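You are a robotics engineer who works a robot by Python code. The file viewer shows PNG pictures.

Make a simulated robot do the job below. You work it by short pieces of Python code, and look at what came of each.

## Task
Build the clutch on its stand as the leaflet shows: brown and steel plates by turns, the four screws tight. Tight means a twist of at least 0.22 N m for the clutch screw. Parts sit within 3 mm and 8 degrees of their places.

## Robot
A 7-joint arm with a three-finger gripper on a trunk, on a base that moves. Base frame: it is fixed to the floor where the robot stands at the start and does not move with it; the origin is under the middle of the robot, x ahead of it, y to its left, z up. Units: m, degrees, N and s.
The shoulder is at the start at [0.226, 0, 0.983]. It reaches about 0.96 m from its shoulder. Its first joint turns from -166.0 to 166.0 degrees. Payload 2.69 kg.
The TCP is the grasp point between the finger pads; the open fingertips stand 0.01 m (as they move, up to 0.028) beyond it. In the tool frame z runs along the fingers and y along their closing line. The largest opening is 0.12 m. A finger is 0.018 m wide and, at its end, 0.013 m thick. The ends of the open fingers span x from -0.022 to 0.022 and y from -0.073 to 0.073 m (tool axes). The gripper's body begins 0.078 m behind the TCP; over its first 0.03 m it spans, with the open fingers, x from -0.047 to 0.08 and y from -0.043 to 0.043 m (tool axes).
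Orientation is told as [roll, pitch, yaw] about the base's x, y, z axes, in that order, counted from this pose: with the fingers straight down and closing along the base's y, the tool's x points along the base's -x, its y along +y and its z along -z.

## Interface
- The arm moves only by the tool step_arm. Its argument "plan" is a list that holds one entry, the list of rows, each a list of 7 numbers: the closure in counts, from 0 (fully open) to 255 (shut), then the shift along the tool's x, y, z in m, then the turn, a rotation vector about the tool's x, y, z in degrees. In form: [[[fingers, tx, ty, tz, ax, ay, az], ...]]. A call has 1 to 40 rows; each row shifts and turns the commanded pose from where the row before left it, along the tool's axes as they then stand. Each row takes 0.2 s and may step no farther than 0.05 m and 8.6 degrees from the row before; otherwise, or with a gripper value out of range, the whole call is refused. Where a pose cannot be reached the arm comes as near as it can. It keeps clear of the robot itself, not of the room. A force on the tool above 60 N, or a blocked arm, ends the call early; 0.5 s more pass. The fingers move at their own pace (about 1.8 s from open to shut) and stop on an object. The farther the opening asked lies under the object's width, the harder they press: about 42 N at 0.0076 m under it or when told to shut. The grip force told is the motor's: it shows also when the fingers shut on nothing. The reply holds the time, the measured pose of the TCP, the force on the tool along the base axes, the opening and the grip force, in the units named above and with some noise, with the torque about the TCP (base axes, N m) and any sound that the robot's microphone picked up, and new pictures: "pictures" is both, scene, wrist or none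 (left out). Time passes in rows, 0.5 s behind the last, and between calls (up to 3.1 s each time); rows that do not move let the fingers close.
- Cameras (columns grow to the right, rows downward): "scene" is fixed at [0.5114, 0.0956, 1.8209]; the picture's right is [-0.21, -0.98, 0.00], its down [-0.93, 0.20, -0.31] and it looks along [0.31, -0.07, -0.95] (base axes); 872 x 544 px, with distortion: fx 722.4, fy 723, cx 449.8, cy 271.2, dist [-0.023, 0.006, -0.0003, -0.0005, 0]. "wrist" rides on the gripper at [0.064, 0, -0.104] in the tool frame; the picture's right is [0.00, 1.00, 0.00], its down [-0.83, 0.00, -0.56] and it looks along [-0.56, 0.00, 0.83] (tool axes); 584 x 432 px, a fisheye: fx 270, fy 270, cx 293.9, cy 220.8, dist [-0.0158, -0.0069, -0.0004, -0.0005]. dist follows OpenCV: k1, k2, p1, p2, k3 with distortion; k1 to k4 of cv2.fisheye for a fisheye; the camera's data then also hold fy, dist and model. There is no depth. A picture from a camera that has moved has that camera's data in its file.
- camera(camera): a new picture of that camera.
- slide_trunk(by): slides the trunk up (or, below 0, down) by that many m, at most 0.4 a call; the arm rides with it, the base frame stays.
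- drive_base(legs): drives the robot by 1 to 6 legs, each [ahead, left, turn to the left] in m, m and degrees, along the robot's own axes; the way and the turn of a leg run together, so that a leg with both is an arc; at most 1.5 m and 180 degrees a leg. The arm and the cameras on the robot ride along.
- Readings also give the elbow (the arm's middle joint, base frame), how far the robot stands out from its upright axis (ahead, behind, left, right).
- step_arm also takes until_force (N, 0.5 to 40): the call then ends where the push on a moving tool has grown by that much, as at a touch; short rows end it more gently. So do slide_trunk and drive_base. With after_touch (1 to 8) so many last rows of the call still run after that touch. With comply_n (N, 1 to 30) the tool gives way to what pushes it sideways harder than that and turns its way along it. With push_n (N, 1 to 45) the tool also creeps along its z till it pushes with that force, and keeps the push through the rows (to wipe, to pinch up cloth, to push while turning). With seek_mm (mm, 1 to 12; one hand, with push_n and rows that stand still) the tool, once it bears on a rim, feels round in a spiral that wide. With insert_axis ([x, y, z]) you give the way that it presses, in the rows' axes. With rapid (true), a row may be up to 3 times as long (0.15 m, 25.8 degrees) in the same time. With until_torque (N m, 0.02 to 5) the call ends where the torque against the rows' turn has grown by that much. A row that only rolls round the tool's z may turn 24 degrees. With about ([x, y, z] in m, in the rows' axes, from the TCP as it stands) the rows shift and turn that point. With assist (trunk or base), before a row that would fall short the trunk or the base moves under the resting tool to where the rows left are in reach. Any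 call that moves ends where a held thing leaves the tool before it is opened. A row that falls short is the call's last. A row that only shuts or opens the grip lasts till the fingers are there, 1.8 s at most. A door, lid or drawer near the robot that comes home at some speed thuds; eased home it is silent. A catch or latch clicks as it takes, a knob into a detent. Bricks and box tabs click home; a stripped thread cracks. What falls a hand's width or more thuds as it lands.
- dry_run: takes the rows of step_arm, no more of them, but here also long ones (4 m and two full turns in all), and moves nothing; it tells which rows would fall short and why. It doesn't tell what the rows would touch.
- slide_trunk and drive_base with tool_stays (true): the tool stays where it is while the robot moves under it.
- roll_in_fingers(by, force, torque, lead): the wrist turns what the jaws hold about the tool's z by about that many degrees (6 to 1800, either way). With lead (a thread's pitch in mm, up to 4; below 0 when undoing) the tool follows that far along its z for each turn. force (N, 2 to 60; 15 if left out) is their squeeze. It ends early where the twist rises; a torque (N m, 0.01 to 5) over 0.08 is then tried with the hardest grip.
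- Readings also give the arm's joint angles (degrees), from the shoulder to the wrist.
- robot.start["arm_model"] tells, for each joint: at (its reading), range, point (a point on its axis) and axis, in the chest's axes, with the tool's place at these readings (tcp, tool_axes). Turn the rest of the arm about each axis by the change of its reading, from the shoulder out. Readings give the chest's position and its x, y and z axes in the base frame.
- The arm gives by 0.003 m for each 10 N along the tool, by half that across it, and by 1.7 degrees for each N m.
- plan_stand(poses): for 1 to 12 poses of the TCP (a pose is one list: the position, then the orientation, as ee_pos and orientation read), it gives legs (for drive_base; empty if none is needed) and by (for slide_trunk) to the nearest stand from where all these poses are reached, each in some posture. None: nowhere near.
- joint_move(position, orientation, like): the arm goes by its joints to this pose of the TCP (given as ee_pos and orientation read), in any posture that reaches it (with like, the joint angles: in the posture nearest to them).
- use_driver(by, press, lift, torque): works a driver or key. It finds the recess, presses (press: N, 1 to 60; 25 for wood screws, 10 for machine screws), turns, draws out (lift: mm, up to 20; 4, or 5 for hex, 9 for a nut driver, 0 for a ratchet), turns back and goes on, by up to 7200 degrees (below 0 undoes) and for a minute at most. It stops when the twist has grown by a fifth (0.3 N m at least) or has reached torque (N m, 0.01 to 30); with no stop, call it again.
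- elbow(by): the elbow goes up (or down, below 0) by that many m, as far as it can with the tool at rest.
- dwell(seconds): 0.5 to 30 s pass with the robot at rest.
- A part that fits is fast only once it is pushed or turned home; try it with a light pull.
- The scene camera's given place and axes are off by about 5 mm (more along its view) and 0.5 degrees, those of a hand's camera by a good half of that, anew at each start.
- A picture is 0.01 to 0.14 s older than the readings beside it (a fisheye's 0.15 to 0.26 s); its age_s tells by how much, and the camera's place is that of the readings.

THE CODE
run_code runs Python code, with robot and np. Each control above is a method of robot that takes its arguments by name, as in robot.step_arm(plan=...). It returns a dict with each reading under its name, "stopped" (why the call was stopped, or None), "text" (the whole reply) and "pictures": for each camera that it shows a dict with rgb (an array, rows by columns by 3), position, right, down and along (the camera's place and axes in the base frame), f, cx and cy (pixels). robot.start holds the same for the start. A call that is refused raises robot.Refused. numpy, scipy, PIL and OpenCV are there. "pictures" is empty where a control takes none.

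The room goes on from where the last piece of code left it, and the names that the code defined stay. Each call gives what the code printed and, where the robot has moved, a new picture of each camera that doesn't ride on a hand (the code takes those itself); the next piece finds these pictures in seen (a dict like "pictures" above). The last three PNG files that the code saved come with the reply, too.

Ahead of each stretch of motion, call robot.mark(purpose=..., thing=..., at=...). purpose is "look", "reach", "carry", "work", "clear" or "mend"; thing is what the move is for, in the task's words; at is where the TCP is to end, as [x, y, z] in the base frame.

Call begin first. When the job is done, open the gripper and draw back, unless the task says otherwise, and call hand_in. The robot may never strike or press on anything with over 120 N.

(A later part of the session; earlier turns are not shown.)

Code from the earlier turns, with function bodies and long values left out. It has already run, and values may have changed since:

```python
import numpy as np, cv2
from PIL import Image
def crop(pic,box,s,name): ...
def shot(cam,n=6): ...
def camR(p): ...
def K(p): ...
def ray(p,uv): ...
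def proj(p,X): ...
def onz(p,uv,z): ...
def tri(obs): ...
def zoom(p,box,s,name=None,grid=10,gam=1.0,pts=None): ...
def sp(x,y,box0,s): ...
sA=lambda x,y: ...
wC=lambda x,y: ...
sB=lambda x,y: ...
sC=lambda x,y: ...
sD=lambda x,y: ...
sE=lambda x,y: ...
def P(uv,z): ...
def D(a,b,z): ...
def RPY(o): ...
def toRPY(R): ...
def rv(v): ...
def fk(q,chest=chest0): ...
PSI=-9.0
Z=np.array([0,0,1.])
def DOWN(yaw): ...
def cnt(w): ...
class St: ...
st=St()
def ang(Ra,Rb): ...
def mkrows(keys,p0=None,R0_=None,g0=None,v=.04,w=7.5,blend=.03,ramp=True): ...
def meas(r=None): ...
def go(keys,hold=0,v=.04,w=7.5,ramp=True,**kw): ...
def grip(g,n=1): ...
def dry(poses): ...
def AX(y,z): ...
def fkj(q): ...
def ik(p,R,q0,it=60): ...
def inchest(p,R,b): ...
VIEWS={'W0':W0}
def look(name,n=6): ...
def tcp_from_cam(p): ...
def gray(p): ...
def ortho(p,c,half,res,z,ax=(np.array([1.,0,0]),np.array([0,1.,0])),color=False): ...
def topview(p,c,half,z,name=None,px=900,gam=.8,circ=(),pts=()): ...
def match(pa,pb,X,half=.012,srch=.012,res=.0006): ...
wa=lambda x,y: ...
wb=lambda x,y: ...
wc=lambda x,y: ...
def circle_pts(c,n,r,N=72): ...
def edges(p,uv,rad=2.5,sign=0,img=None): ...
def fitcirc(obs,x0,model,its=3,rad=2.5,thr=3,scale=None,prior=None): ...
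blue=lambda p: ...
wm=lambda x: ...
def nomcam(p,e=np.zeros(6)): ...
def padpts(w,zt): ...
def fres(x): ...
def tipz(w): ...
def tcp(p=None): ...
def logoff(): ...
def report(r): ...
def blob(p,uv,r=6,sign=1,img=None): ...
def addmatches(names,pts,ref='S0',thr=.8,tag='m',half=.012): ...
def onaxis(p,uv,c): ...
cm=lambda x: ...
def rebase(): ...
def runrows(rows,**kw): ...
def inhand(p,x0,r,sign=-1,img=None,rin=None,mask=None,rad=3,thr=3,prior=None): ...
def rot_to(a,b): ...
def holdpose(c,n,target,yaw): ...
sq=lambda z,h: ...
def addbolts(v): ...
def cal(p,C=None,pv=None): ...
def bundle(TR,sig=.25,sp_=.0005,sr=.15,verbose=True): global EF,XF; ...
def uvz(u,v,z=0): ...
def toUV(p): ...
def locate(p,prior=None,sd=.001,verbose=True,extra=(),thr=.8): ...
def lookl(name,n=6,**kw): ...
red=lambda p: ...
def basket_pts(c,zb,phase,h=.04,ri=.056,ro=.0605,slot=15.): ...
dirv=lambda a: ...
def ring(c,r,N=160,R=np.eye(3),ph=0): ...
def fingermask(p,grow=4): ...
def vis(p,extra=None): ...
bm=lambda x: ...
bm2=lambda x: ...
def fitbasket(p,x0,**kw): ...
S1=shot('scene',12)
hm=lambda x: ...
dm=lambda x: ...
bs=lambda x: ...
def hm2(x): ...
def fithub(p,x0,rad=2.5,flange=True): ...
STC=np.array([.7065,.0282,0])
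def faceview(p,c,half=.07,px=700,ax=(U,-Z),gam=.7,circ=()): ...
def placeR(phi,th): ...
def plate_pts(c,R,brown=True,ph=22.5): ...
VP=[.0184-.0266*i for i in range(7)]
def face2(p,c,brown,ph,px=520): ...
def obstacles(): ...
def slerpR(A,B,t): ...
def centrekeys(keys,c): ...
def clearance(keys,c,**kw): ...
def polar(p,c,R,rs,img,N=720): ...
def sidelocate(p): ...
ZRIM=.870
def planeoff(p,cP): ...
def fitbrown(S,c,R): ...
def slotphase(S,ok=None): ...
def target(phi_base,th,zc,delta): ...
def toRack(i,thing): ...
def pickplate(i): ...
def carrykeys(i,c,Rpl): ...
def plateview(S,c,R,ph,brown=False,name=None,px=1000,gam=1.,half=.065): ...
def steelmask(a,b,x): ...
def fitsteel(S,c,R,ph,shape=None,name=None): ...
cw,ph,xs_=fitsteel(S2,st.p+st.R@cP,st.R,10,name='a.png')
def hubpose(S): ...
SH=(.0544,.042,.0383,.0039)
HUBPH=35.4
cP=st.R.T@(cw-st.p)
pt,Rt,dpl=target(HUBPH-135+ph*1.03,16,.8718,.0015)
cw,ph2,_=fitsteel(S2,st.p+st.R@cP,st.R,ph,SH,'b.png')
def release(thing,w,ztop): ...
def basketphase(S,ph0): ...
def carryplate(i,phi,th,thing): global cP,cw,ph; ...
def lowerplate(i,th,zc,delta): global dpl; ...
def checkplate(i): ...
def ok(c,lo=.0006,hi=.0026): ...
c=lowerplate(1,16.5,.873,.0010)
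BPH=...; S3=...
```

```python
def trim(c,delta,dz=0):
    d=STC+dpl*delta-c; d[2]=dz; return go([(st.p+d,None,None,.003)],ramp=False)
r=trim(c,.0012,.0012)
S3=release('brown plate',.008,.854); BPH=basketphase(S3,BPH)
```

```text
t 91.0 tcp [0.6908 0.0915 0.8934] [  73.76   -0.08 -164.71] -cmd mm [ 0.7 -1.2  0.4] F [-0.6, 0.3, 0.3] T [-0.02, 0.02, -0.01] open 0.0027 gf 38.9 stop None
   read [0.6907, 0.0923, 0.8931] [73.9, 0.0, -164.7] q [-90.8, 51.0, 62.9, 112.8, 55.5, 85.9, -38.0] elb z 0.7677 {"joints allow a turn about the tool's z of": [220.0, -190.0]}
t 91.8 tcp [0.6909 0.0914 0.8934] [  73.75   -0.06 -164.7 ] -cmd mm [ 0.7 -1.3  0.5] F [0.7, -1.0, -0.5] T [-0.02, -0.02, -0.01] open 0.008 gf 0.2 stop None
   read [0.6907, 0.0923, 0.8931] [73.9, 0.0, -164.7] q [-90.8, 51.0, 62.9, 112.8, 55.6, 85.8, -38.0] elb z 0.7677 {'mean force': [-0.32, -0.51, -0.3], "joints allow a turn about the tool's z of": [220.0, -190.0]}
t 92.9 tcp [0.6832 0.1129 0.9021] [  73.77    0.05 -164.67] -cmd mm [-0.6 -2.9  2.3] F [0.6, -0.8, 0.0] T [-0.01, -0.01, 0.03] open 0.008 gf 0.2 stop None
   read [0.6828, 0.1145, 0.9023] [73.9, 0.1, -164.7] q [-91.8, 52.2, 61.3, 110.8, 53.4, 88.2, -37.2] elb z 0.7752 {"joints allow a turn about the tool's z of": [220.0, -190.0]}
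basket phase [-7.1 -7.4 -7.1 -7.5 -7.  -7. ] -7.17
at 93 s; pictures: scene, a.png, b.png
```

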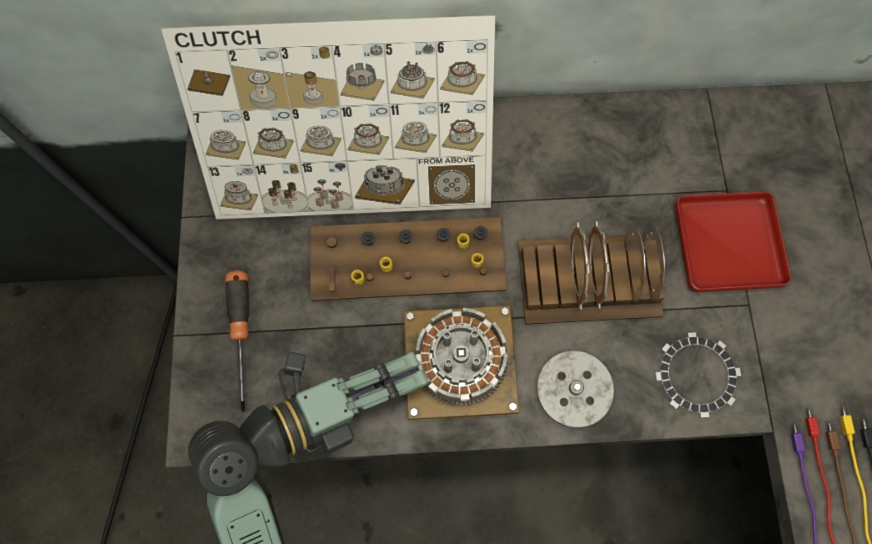

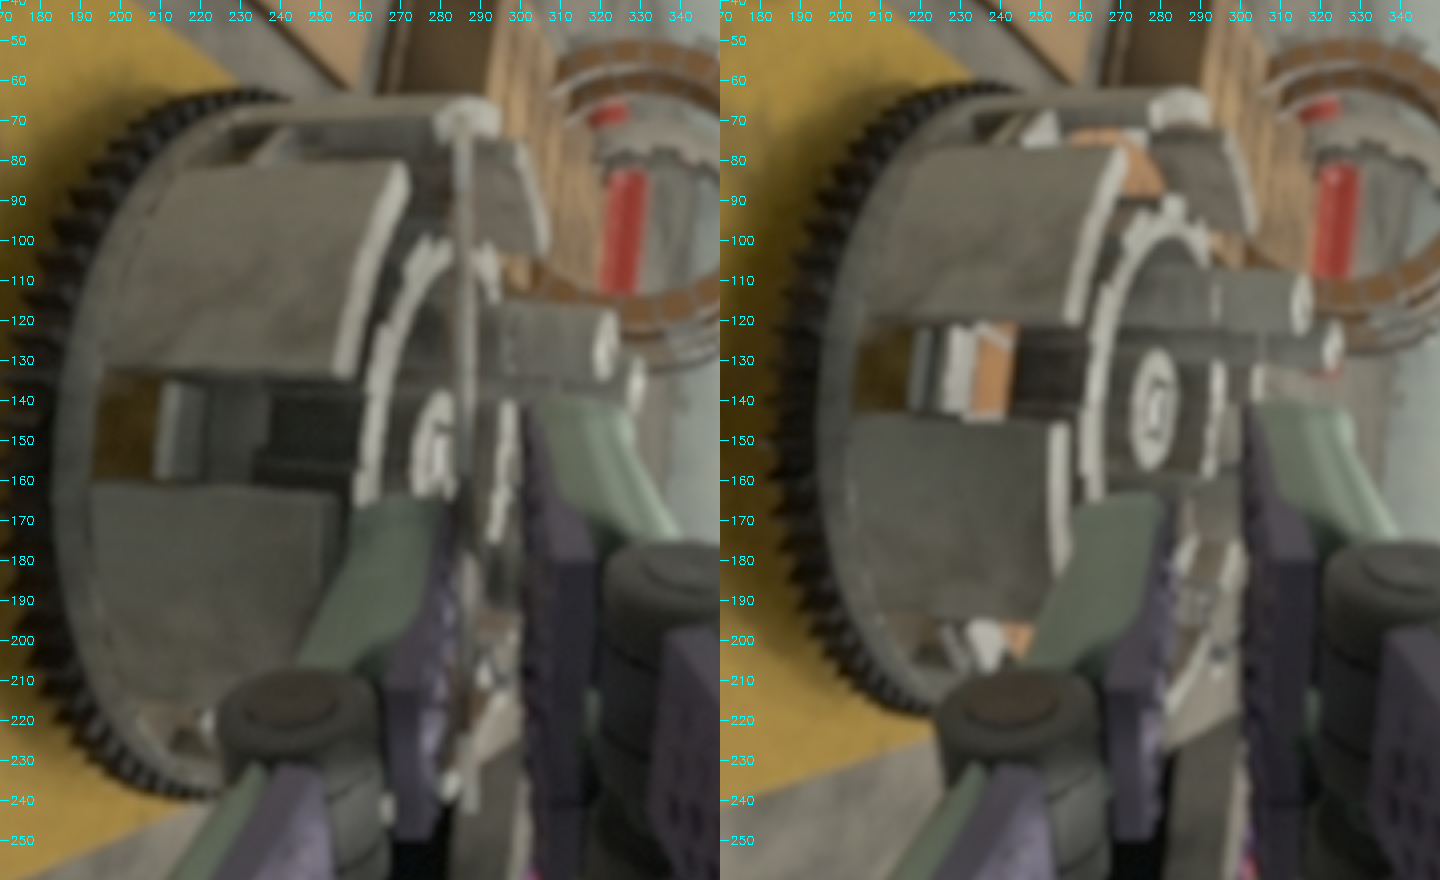

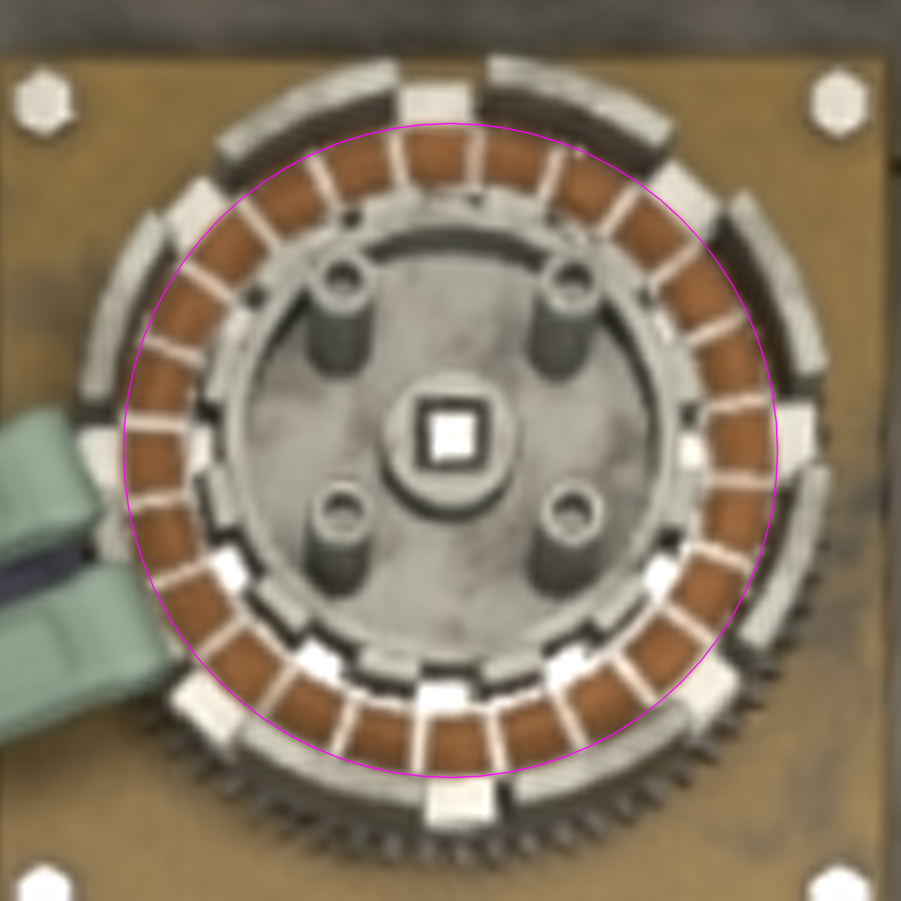

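```python
HUBPH=hubpose(S3)[2]
w=toRack(5,'steel plate'); Image.open('a.png').resize((700,700)).save('c.png')
if abs(toUV(st.p)[1]-VP[5])<.003: carryplate(5,HUBPH-135+9.7,15,'steel plate')
```

```text
fit [ 0.7066  0.0283 35.7275] med px 0.1 n [24, 24, 24, 20]
t 96.1 tcp [ 0.7814 -0.2391  0.9563] [ -0.12   0.12 171.  ] -cmd mm [-0.2  0.8 -0.7] F [0.5, -0.1, -0.7] T [-0.02, 0.01, 0.0] open 0.0138 gf 0.1 stop None
   read [0.781, -0.239, 0.9543] [-0.1, 0.1, 170.8] q [-19.2, 110.1, 80.6, 85.0, 70.6, 100.6, -60.0] elb z 1.1108 {'mean force': [-0.38, -0.3, 0.28], "joints allow a turn about the tool's z of": [230.0, -110.0]}
  locate n 47 inl 40 med 0.23 shift mm [-0.1 -1.  -1. ] [-0.11  0.06 -0.08] sd [0.29 0.34 0.25]
  vis tcp [ 0.7812 -0.2402  0.9553] [  0.     0.08 170.92]
hand [ 0.8092 -0.115   0.9553]
t 97.3 tcp [ 0.7814 -0.2376  0.9284] [ -0.07   0.07 170.97] -cmd mm [-0.2  2.2 -0.1] F [0.5, 0.2, 1.3] T [0.01, -0.01, -0.02] open 0.0138 gf 0.1 stop None
   read [0.7807, -0.2383, 0.9285] [0.0, 0.1, 170.8] q [-20.0, 108.2, 82.1, 87.4, 72.0, 98.3, -60.8] elb z 1.0996 {"joints allow a turn about the tool's z of": [230.0, -110.0]}
t 98.3 tcp [ 0.7814 -0.2376  0.9284] [ -0.     0.07 170.97] -cmd mm [-0.2  2.2 -0.1] F [0.2, -0.5, 0.5] T [-0.06, 0.04, 0.01] open 0.0015 gf 38.1 stop None
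   read [0.7807, -0.2384, 0.9285] [0.1, 0.2, 170.8] q [-20.1, 108.2, 82.1, 87.4, 72.0, 98.2, -60.8] elb z 1.0996 {'mean force': [0.08, 0.03, -0.21], "joints allow a turn about the tool's z of": [230.0, -110.0]}
  locate n 51 inl 40 med 0.26 shift mm [ 0.1 -1.6 -0.3] [-0.12  0.05 -0.1 ] sd [0.26 0.31 0.25]
  vis tcp [ 0.7814 -0.2394  0.9281] [  0.12   0.03 170.87]
in hand [0.0002 0.     0.0696]
17 rows; clearance mm (plate,hand) [(2, 12), (2, 17), (18, 42), (27, 73), (28, 90), (32, 98), (43, 104), (29, 102), (15, 103), (19, 115), (32, 114), (55, 95), (79, 81), (59, 62), (39, 45), (22, 34), (17, 29)]
t 102.2 tcp [0.7074 0.0968 0.9372] [  74.54   -0.34 -179.54] -cmd mm [1.6 1.4 2.2] F [0.9, -0.3, 0.3] T [0.05, 0.0, 0.01] open 0.0015 gf 38.6 stop None
   read [0.707, 0.0987, 0.9369] [74.5, -0.2, -179.6] q [-76.3, 57.9, 54.0, 98.6, 46.8, 97.9, -34.3] elb z 0.8088 {'mean force': [-0.01, 0.07, -0.55], "joints allow a turn about the tool's z of": [220.0, -190.0]}
  side 223 2 [-0.   2.1 -1.3] tcp [0.7074 0.099  0.9359] [  74.51   -0.34 -179.56] fk [0.7066 0.0982 0.9352]
steel fit [ 0.0004 -0.0005  9.6473]
centre [0.7084 0.0324 0.9174] in hand [ 0.0006 -0.      0.0691] phase 9.647300559823615
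at 102 s; pictures: scene, c.png, a.png
```

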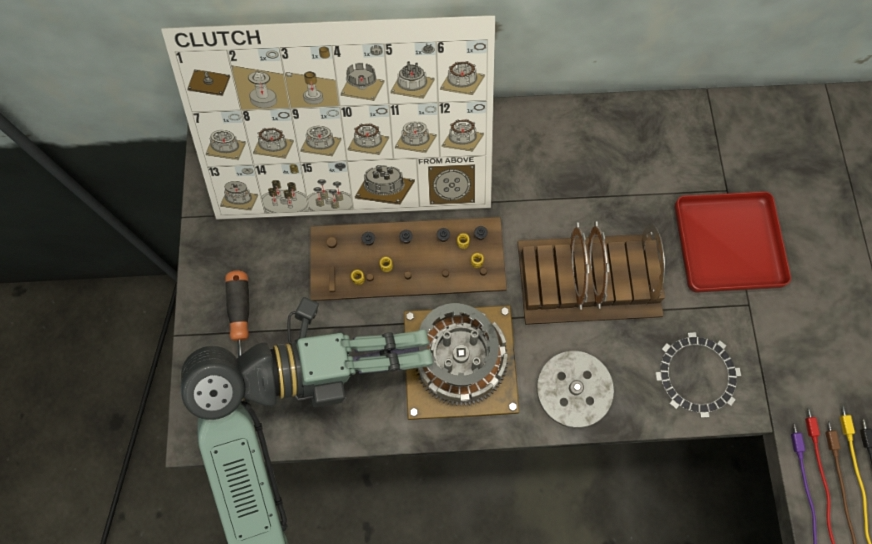

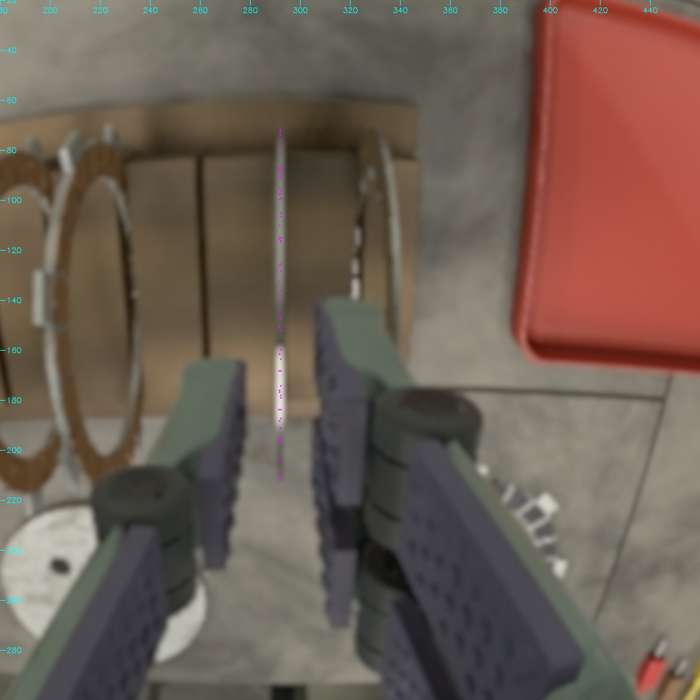

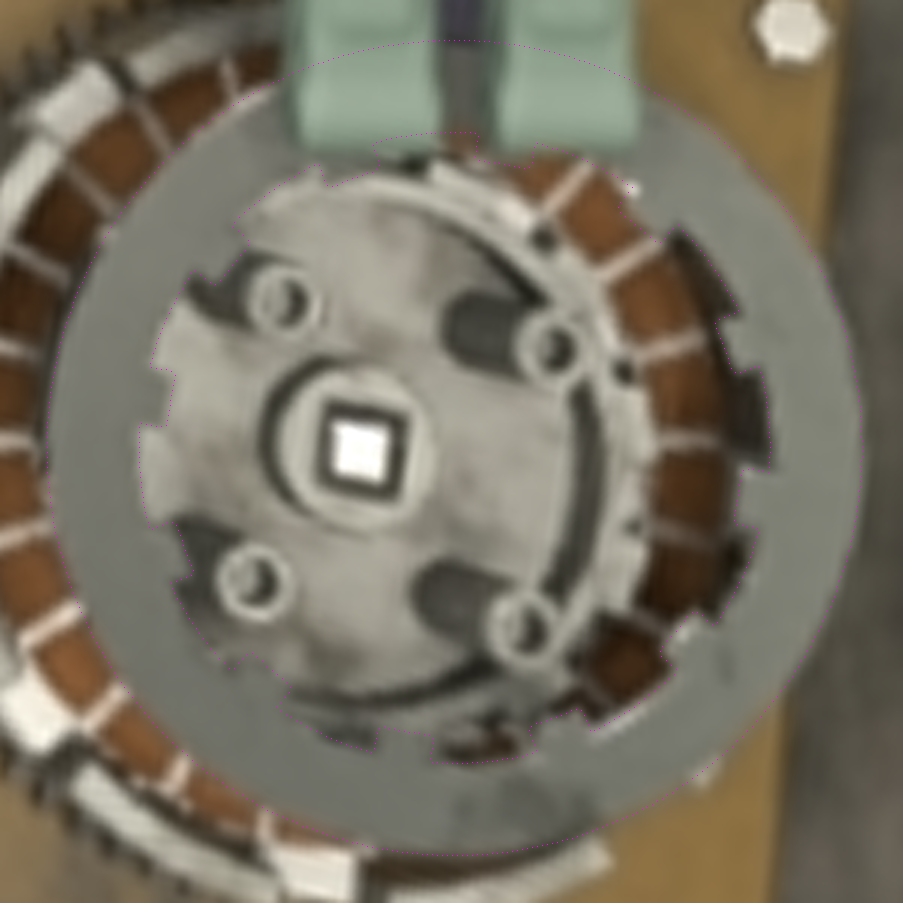

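```python
c=lowerplate(5,15.7,.874,.0015)
if ok(c,.0009,.0026): Image.open('b.png').resize((700,700)).save('c.png'); S3=release('steel plate',.007,.856); BPH=basketphase(S3,BPH)
else: print('held: check')
```

```text
t 104.4 tcp [0.7029 0.0915 0.8945] [  74.72    0.09 -179.55] -cmd mm [-2.2 -1.8  1.8] F [-0.7, 0.0, -0.8] T [0.04, -0.01, -0.01] open 0.0015 gf 38.2 stop None
   read [0.7033, 0.091, 0.8935] [74.7, 0.2, -179.6] q [-78.2, 53.0, 56.9, 100.1, 50.5, 98.3, -31.1] elb z 0.7824 {"joints allow a turn about the tool's z of": [210.0, -200.0]}
  side 138 2 [ 1.7  0.8 -1. ] tcp [0.7047 0.0922 0.8935] [  74.79    0.16 -179.54] fk [0.7035 0.0917 0.8931]
steel fit [-0.0006 -0.0006  9.4979]
centre [0.7053 0.0261 0.8756] rel mm [ 2.0596 -1.191 ] turn error 0.27760833793347217
held: check
at 104 s; pictures: scene, b.png, a.png
```

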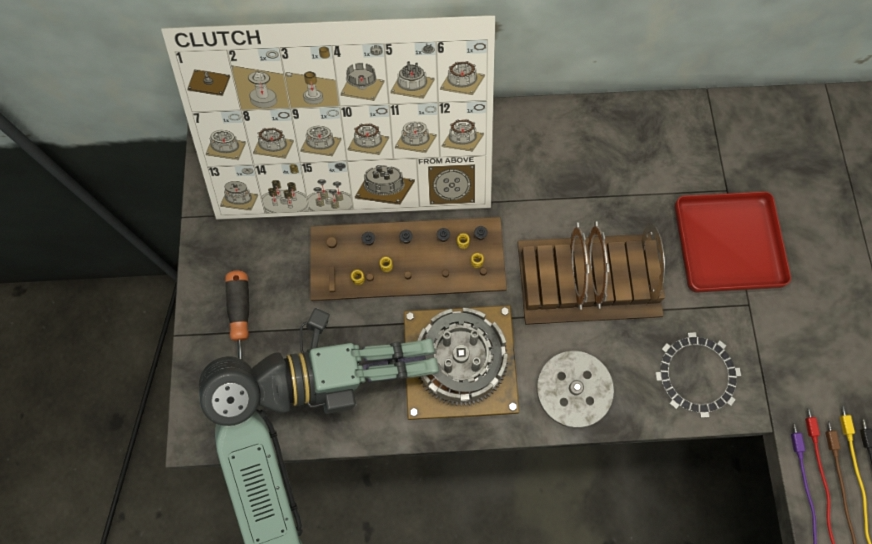

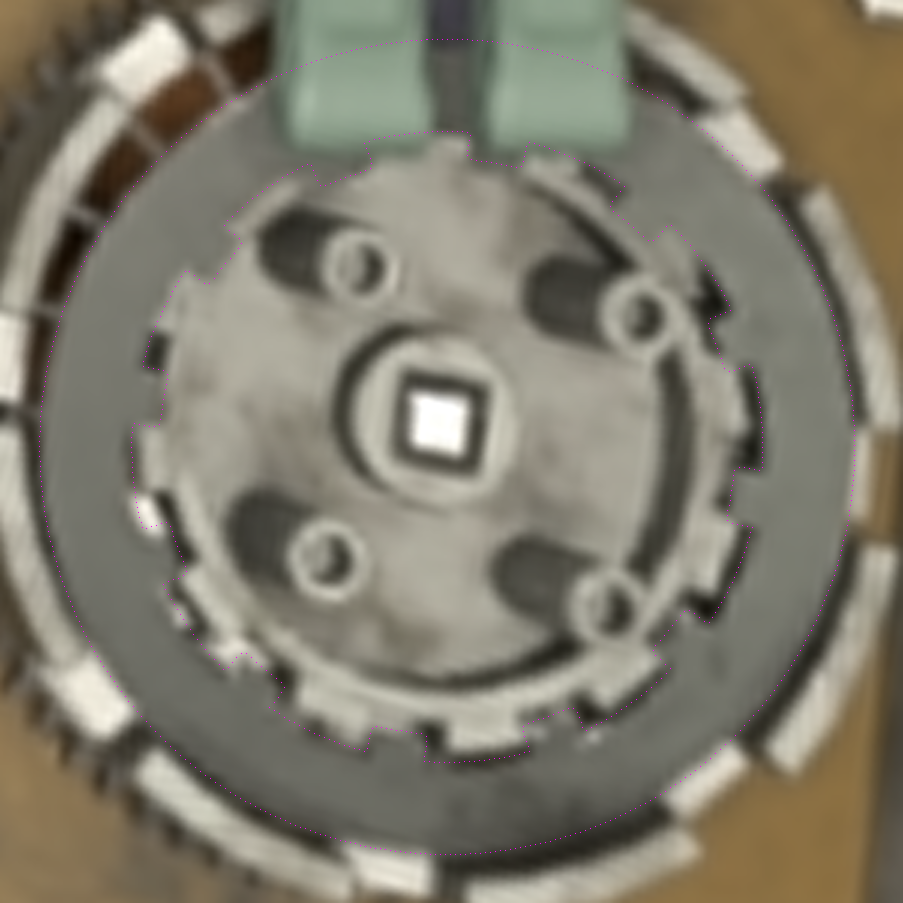

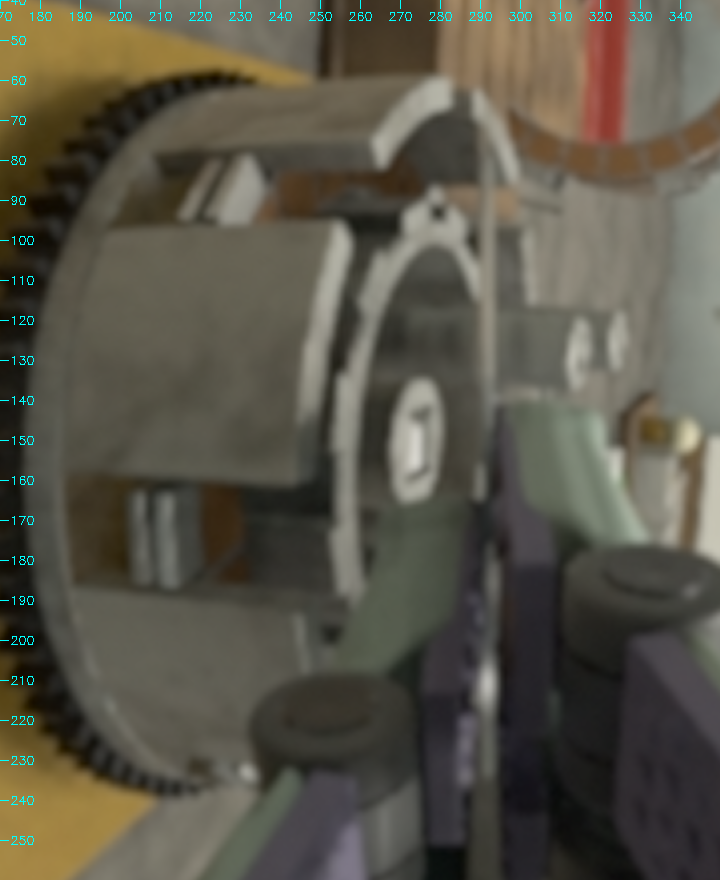

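```python
r=trim(c,.0016,-.0012); c=checkplate(5)
if ok(c,.0009,.0026): Image.open('b.png').resize((700,700)).save('c.png'); S3=release('steel plate',.007,.856); BPH=basketphase(S3,BPH)
else: print('held: check')
```

```text
t 104.9 tcp [0.7061 0.0902 0.8928] [  74.64    0.19 -179.61] -cmd mm [ 0.2 -2.5  0.5] F [-0.6, 0.6, -0.5] T [0.01, 0.02, -0.04] open 0.0015 gf 38.4 stop None
   read [0.7055, 0.0918, 0.8925] [74.6, 0.3, -179.6] q [-77.9, 53.1, 57.0, 99.7, 50.7, 98.3, -30.8] elb z 0.7814 {"joints allow a turn about the tool's z of": [210.0, -200.0]}
  side 128 1 [-0.9  1.8 -0.9] tcp [0.7052 0.092  0.892 ] [  74.65    0.16 -179.62] fk [0.7058 0.0913 0.8915]
steel fit [ 0.0007 -0.0006  9.6011]
centre [0.707  0.0259 0.8738] rel mm [2.2696 0.4519] turn error 0.09356130621942782
t 105.8 tcp [0.7059 0.09   0.8926] [  74.59    0.18 -179.62] -cmd mm [ 0.8 -2.   0.6] F [-0.5, -0.3, -0.2] T [0.0, -0.01, -0.03] open 0.0061 gf 0.1 stop None
   read [0.7054, 0.0917, 0.8924] [74.6, 0.3, -179.6] q [-77.9, 53.1, 57.0, 99.7, 50.7, 98.3, -30.8] elb z 0.7814 {'mean force': [-0.13, 0.38, 0.65], "joints allow a turn about the tool's z of": [210.0, -200.0]}
t 106.9 tcp [0.7072 0.1142 0.8994] [  74.6     0.07 -179.61] -cmd mm [ 2.2 -1.9  0.8] F [-0.1, 0.6, 0.3] T [0.0, 0.0, 0.01] open 0.0061 gf 0.0 stop None
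   read [0.7063, 0.1158, 0.8994] [74.6, 0.3, -179.6] q [-78.0, 55.0, 55.6, 96.2, 49.1, 100.8, -29.6] elb z 0.7927 {"joints allow a turn about the tool's z of": [210.0, -200.0]}
basket phase [-6.8 -7.1 -7.  -7.2 -6.8 -6.9] -6.99
at 107 s; pictures: scene, c.png, a.png, b.png
```

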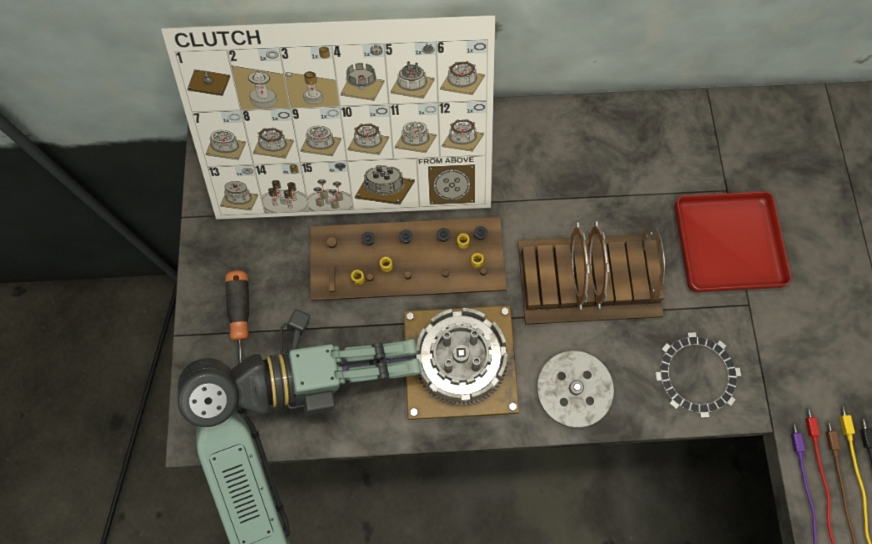

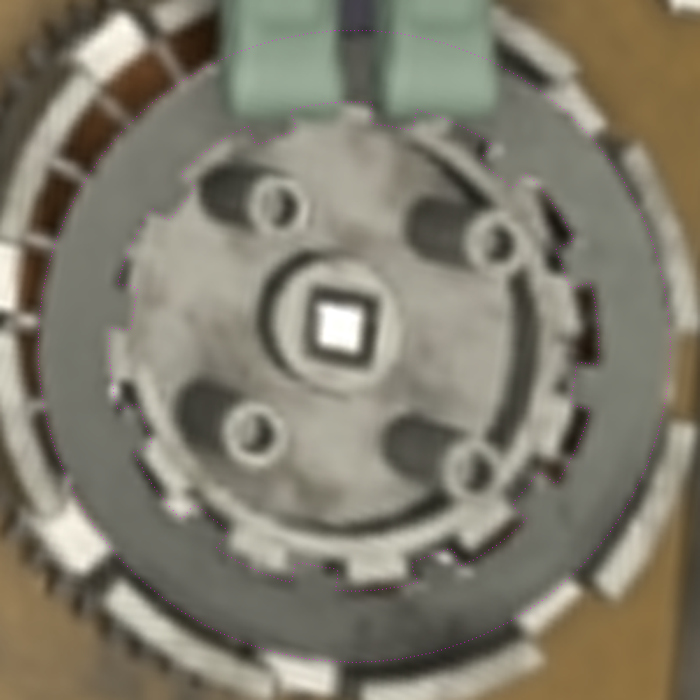

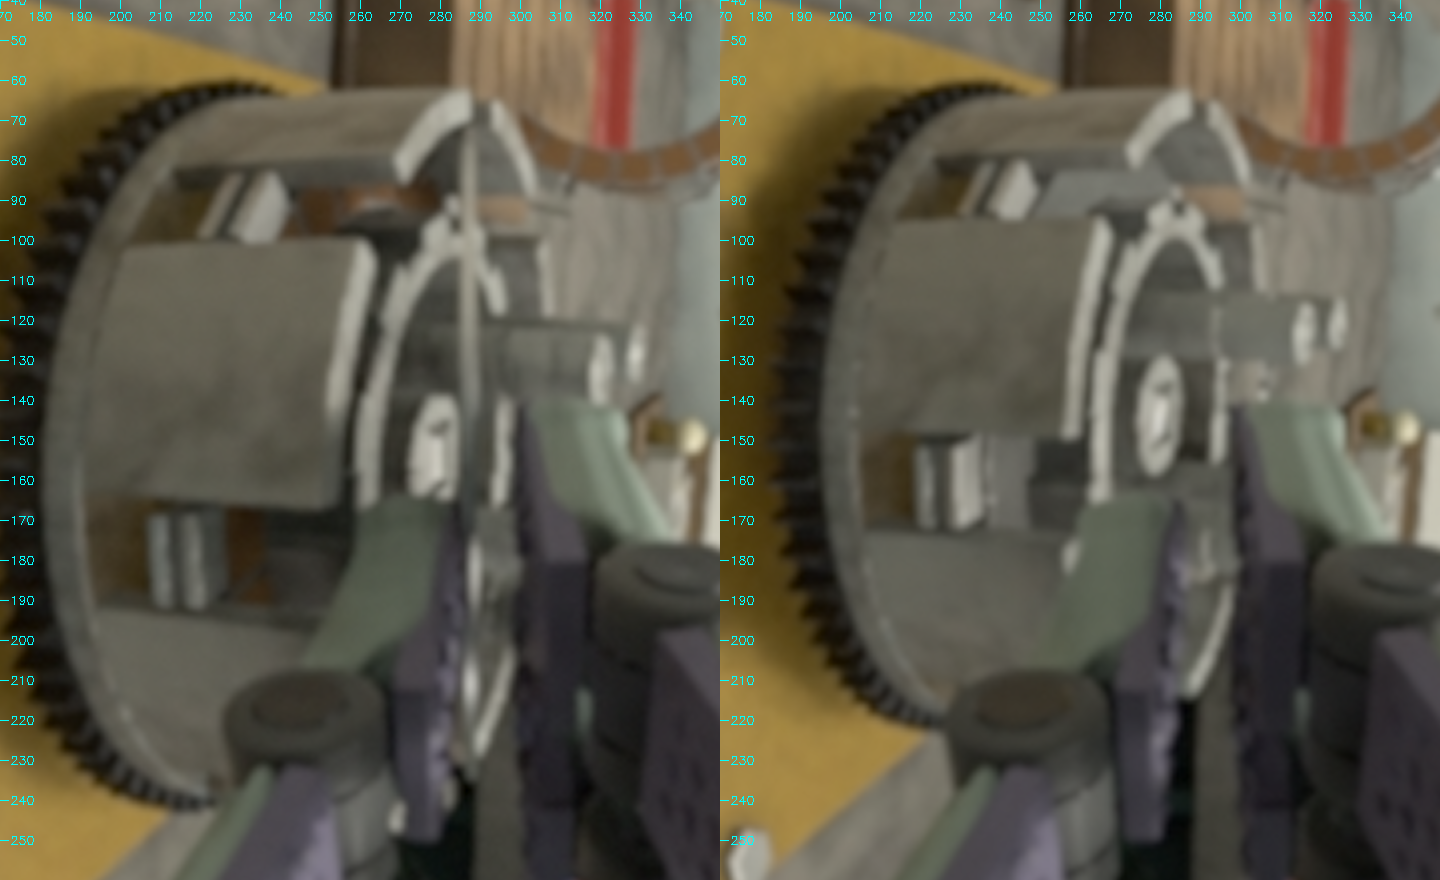

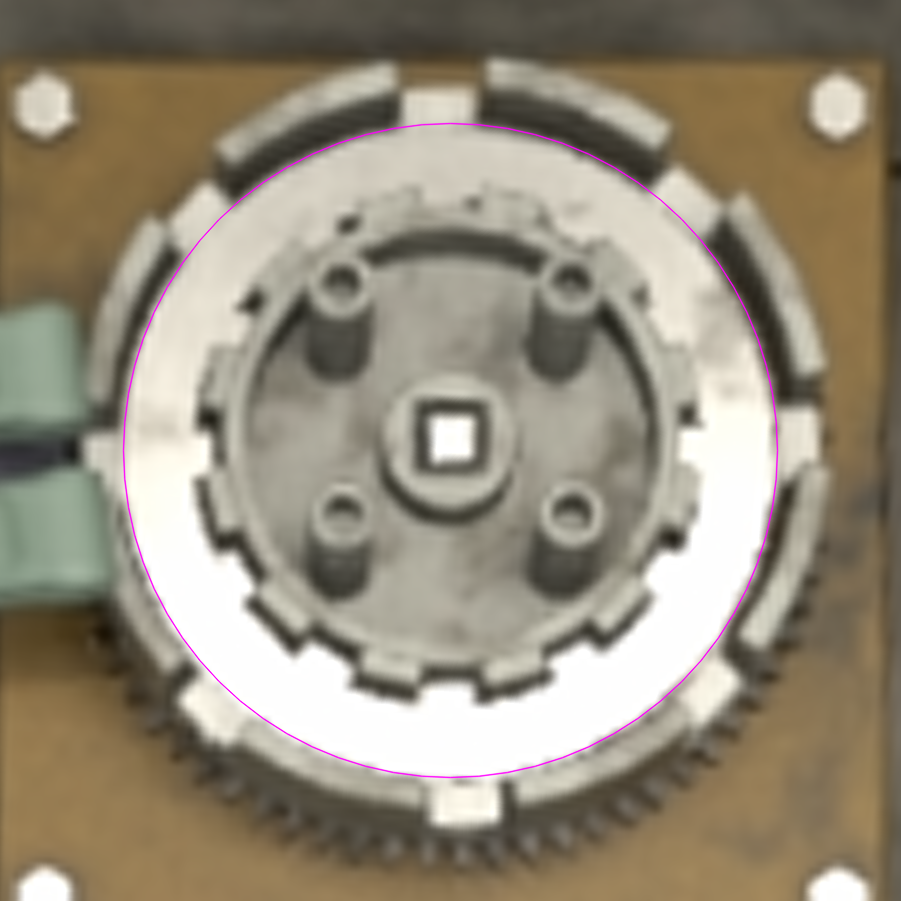

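```python
w=toRack(2,'brown plate'); Image.open('a.png').resize((700,700)).save('c.png')
if abs(toUV(st.p)[1]-VP[2])<.003: carryplate(2,BPH-67.1,15.5,'brown plate')
```

```text
t 109.9 tcp [ 0.793  -0.1583  0.9563] [ -0.12  -0.05 171.2 ] -cmd mm [-1.3  2.7 -0.7] F [-0.7, 0.9, -0.5] T [0.01, 0.0, -0.02] open 0.0135 gf 0.0 stop None
   read [0.7936, -0.1595, 0.9572] [-0.1, -0.1, 171.0] q [-29.6, 107.8, 77.0, 89.1, 71.9, 102.8, -54.6] elb z 1.1059 {'mean force': [0.14, -0.51, -0.18], "joints allow a turn about the tool's z of": [230.0, -120.0]}
  locate n 33 inl 21 med 0.56 shift mm [ 1.8 -1.6  0.4] [ 0.04 -0.02  0.06] sd [0.35 0.4  0.35]
  vis tcp [ 0.7948 -0.16    0.9567] [ -0.16  -0.04 171.26]
hand [ 0.8101 -0.0337  0.9567]
t 111.1 tcp [ 0.7926 -0.161   0.9344] [ -0.13  -0.   171.08] -cmd mm [-1.7  0.   0.9] F [-0.1, 0.3, -0.1] T [0.01, 0.01, 0.0] open 0.0135 gf 0.1 stop None
   read [0.7935, -0.1599, 0.935] [0.0, 0.0, 171.0] q [-30.0, 106.2, 78.3, 91.2, 73.2, 100.9, -55.4] elb z 1.093 {"joints allow a turn about the tool's z of": [230.0, -120.0]}
t 112.1 tcp [ 0.7934 -0.1611  0.9335] [ -0.08  -0.06 170.79] -cmd mm [-0.9 -0.1 -0. ] F [-0.5, 0.6, 0.0] T [0.01, 0.0, 0.09] open 0.0023 gf 38.1 stop None
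   read [0.7935, -0.1599, 0.9347] [0.0, 0.0, 170.6] q [-30.0, 106.2, 78.3, 91.2, 73.2, 100.9, -55.1] elb z 1.093 {'mean force': [0.04, 0.02, -0.03], "joints allow a turn about the tool's z of": [230.0, -120.0]}
  locate n 35 inl 21 med 0.49 shift mm [ 0.7 -0.8  0.3] [ 0.06 -0.06  0.02] sd [0.31 0.33 0.25]
  vis tcp [ 0.7942 -0.1618  0.9337] [ -0.16  -0.01 170.81]
in hand [-0.0001  0.      0.0702]
16 rows; clearance mm (plate,hand) [(2, 11), (2, 13), (18, 33), (33, 55), (41, 74), (51, 95), (61, 112), (70, 100), (74, 86), (66, 74), (59, 66), (54, 59), (46, 50), (35, 41), (21, 32), (16, 28)]
t 115.9 tcp [0.687  0.0948 0.9363] [  74.85   -0.07 -164.24] -cmd mm [-1.   1.5  0.5] F [-0.7, 0.5, -1.1] T [0.03, 0.02, -0.03] open 0.0023 gf 39.2 stop None
   read [0.6857, 0.0953, 0.9357] [75.0, 0.0, -164.3] q [-87.9, 51.6, 56.5, 113.3, 54.1, 86.8, -43.0] elb z 0.781 {'mean force': [0.02, -0.29, -0.16], "joints allow a turn about the tool's z of": [230.0, -180.0]}
  side 228 2 [-0.3  1.4 -1.6] tcp [0.6866 0.0962 0.9348] [  74.91   -0.08 -164.26] fk [0.6863 0.0955 0.9301]
fit [-0.0004  0.0004  0.044   0.0544] med px 0.1 n [125, 119]
centre [0.7047 0.0304 0.9164] in hand [-0.0004 -0.      0.0706] phase 22.634636004307936
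at 116 s; pictures: scene, c.png, a.png
```

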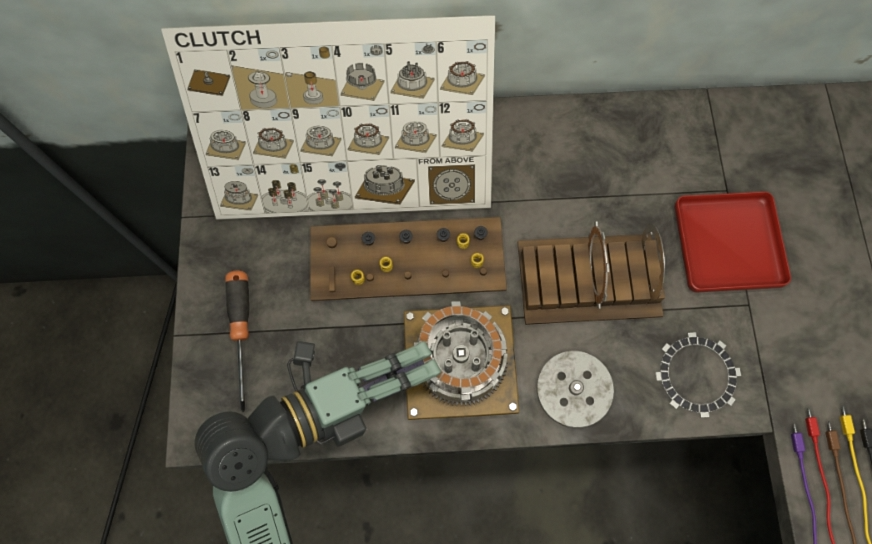

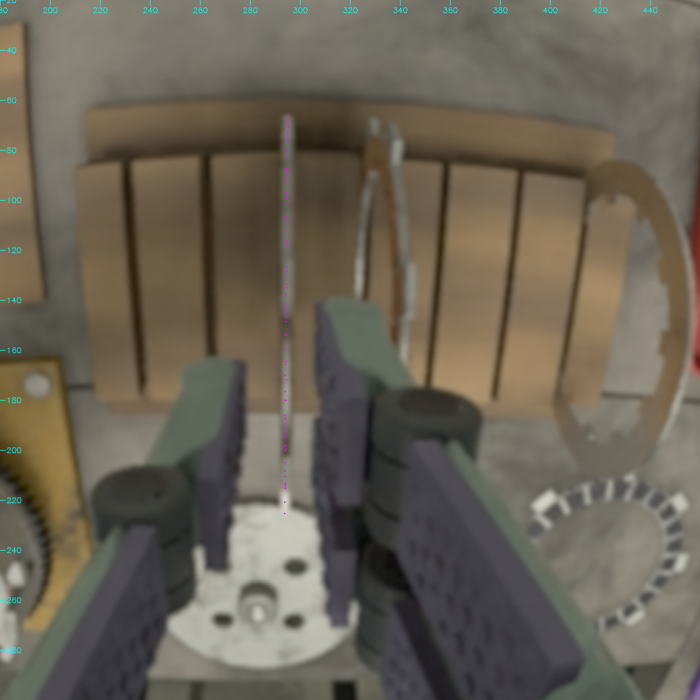

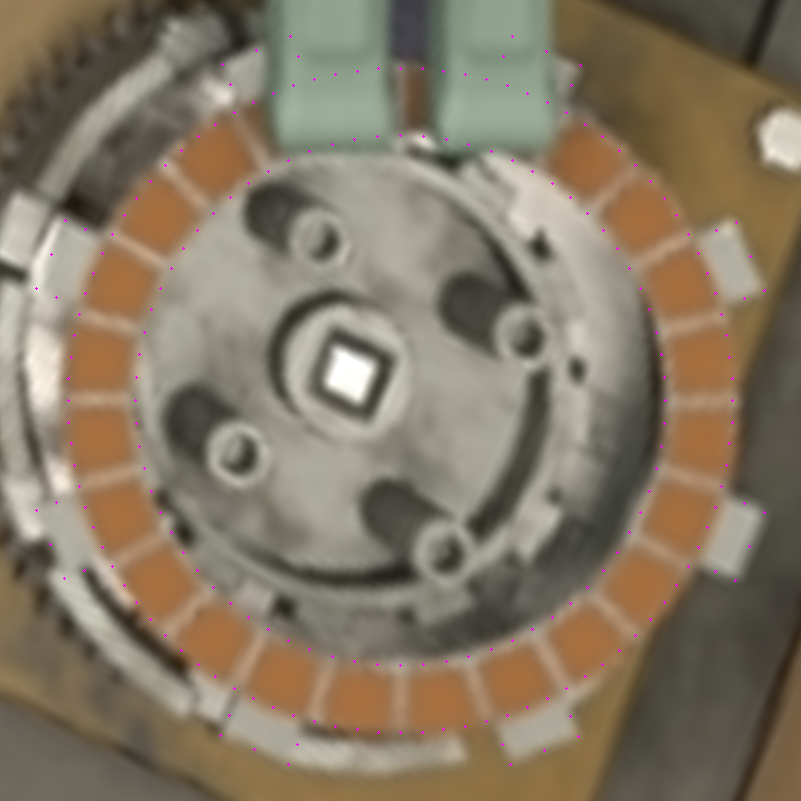

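```python
print(st.r['trunk travel left (down, up)'],st.r['chest position'],st.r['elbow'])
_fk=fk
def fk(q,chest=None):
    d,u=st.r['trunk travel left (down, up)']; return _fk(q,np.array([.196,0,.982+((.054-u)+(-.56-d))/2]))
w=sidelocate(VIEWS['Wc2']); S=shot('scene',10); cw,ph=fitbrown(S,st.p+st.R@cP,st.R); cP=st.R.T@(cw-st.p); print(cw,cP,ph)
c=lowerplate(2,15.5,.8745,.0011)
if ok(c,.0004,.0026): Image.open('b.png').resize((700,700)).save('c.png'); S3=release('brown plate',.008,.859); BPH=basketphase(S3,BPH)
else: print('held: check')
```

```text
[-0.56, 0.053] [0.1953, 0.0002, 0.9863] [0.3386, 0.2955, 0.781]
  side 230 2 [-0.3  1.4 -1.6] tcp [0.6866 0.0962 0.9348] [  74.9    -0.08 -164.27] fk [0.6863 0.0955 0.9306]
fit [-0.     -0.      0.044   0.0544] med px 0.1 n [125, 119]
[0.7047 0.0305 0.9164] [-0.0004 -0.      0.0706] 22.632637783644796
t 118.1 tcp [0.6892 0.0907 0.8932] [  74.51    0.02 -164.28] -cmd mm [ 0.4 -2.1 -0.2] F [0.8, -0.5, 0.1] T [0.02, 0.0, -0.04] open 0.0023 gf 38.6 stop None
   read [0.6891, 0.0916, 0.8915] [74.6, 0.1, -164.4] q [-89.8, 47.2, 60.2, 113.2, 58.1, 88.1, -39.2] elb z 0.7546 {"joints allow a turn about the tool's z of": [220.0, -190.0]}
  side 114 2 [ 0.3  2.  -0.5] tcp [0.6895 0.0927 0.8927] [  74.55    0.03 -164.28] fk [0.6892 0.0929 0.8921]
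fit [-0.0002 -0.0004  0.0441  0.0544] med px 0.1 n [125, 125]
centre [0.7073 0.0273 0.874 ] rel mm [1.0454 0.4878] turn error 0.03842776012422178
t 118.8 tcp [0.6892 0.0907 0.8931] [  74.46    0.01 -164.28] -cmd mm [-0.3 -2.   0.4] F [0.8, -0.5, 0.3] T [-0.03, 0.01, -0.02] open 0.0083 gf 0.3 stop None
   read [0.6891, 0.0916, 0.8915] [74.5, 0.1, -164.4] q [-89.8, 47.2, 60.2, 113.2, 58.1, 88.1, -39.2] elb z 0.7565 {'mean force': [0.2, -0.44, -0.06], "joints allow a turn about the tool's z of": [220.0, -190.0]}
t 119.8 tcp [0.6828 0.1158 0.9005] [  74.42    0.08 -164.24] -cmd mm [-0.2 -0.   1.2] F [0.2, 0.1, -0.3] T [-0.01, 0.03, -0.01] open 0.0083 gf 0.1 stop None
   read [0.6826, 0.1159, 0.9014] [74.5, 0.1, -164.4] q [-90.5, 48.7, 58.5, 110.8, 55.7, 90.5, -38.2] elb z 0.7667 {"joints allow a turn about the tool's z of": [220.0, -190.0]}
basket phase [-6.8 -6.9 -6.9 -6.8 -6.5 -6.3] -6.7
at 120 s; pictures: scene, c.png, a.png, b.png
```

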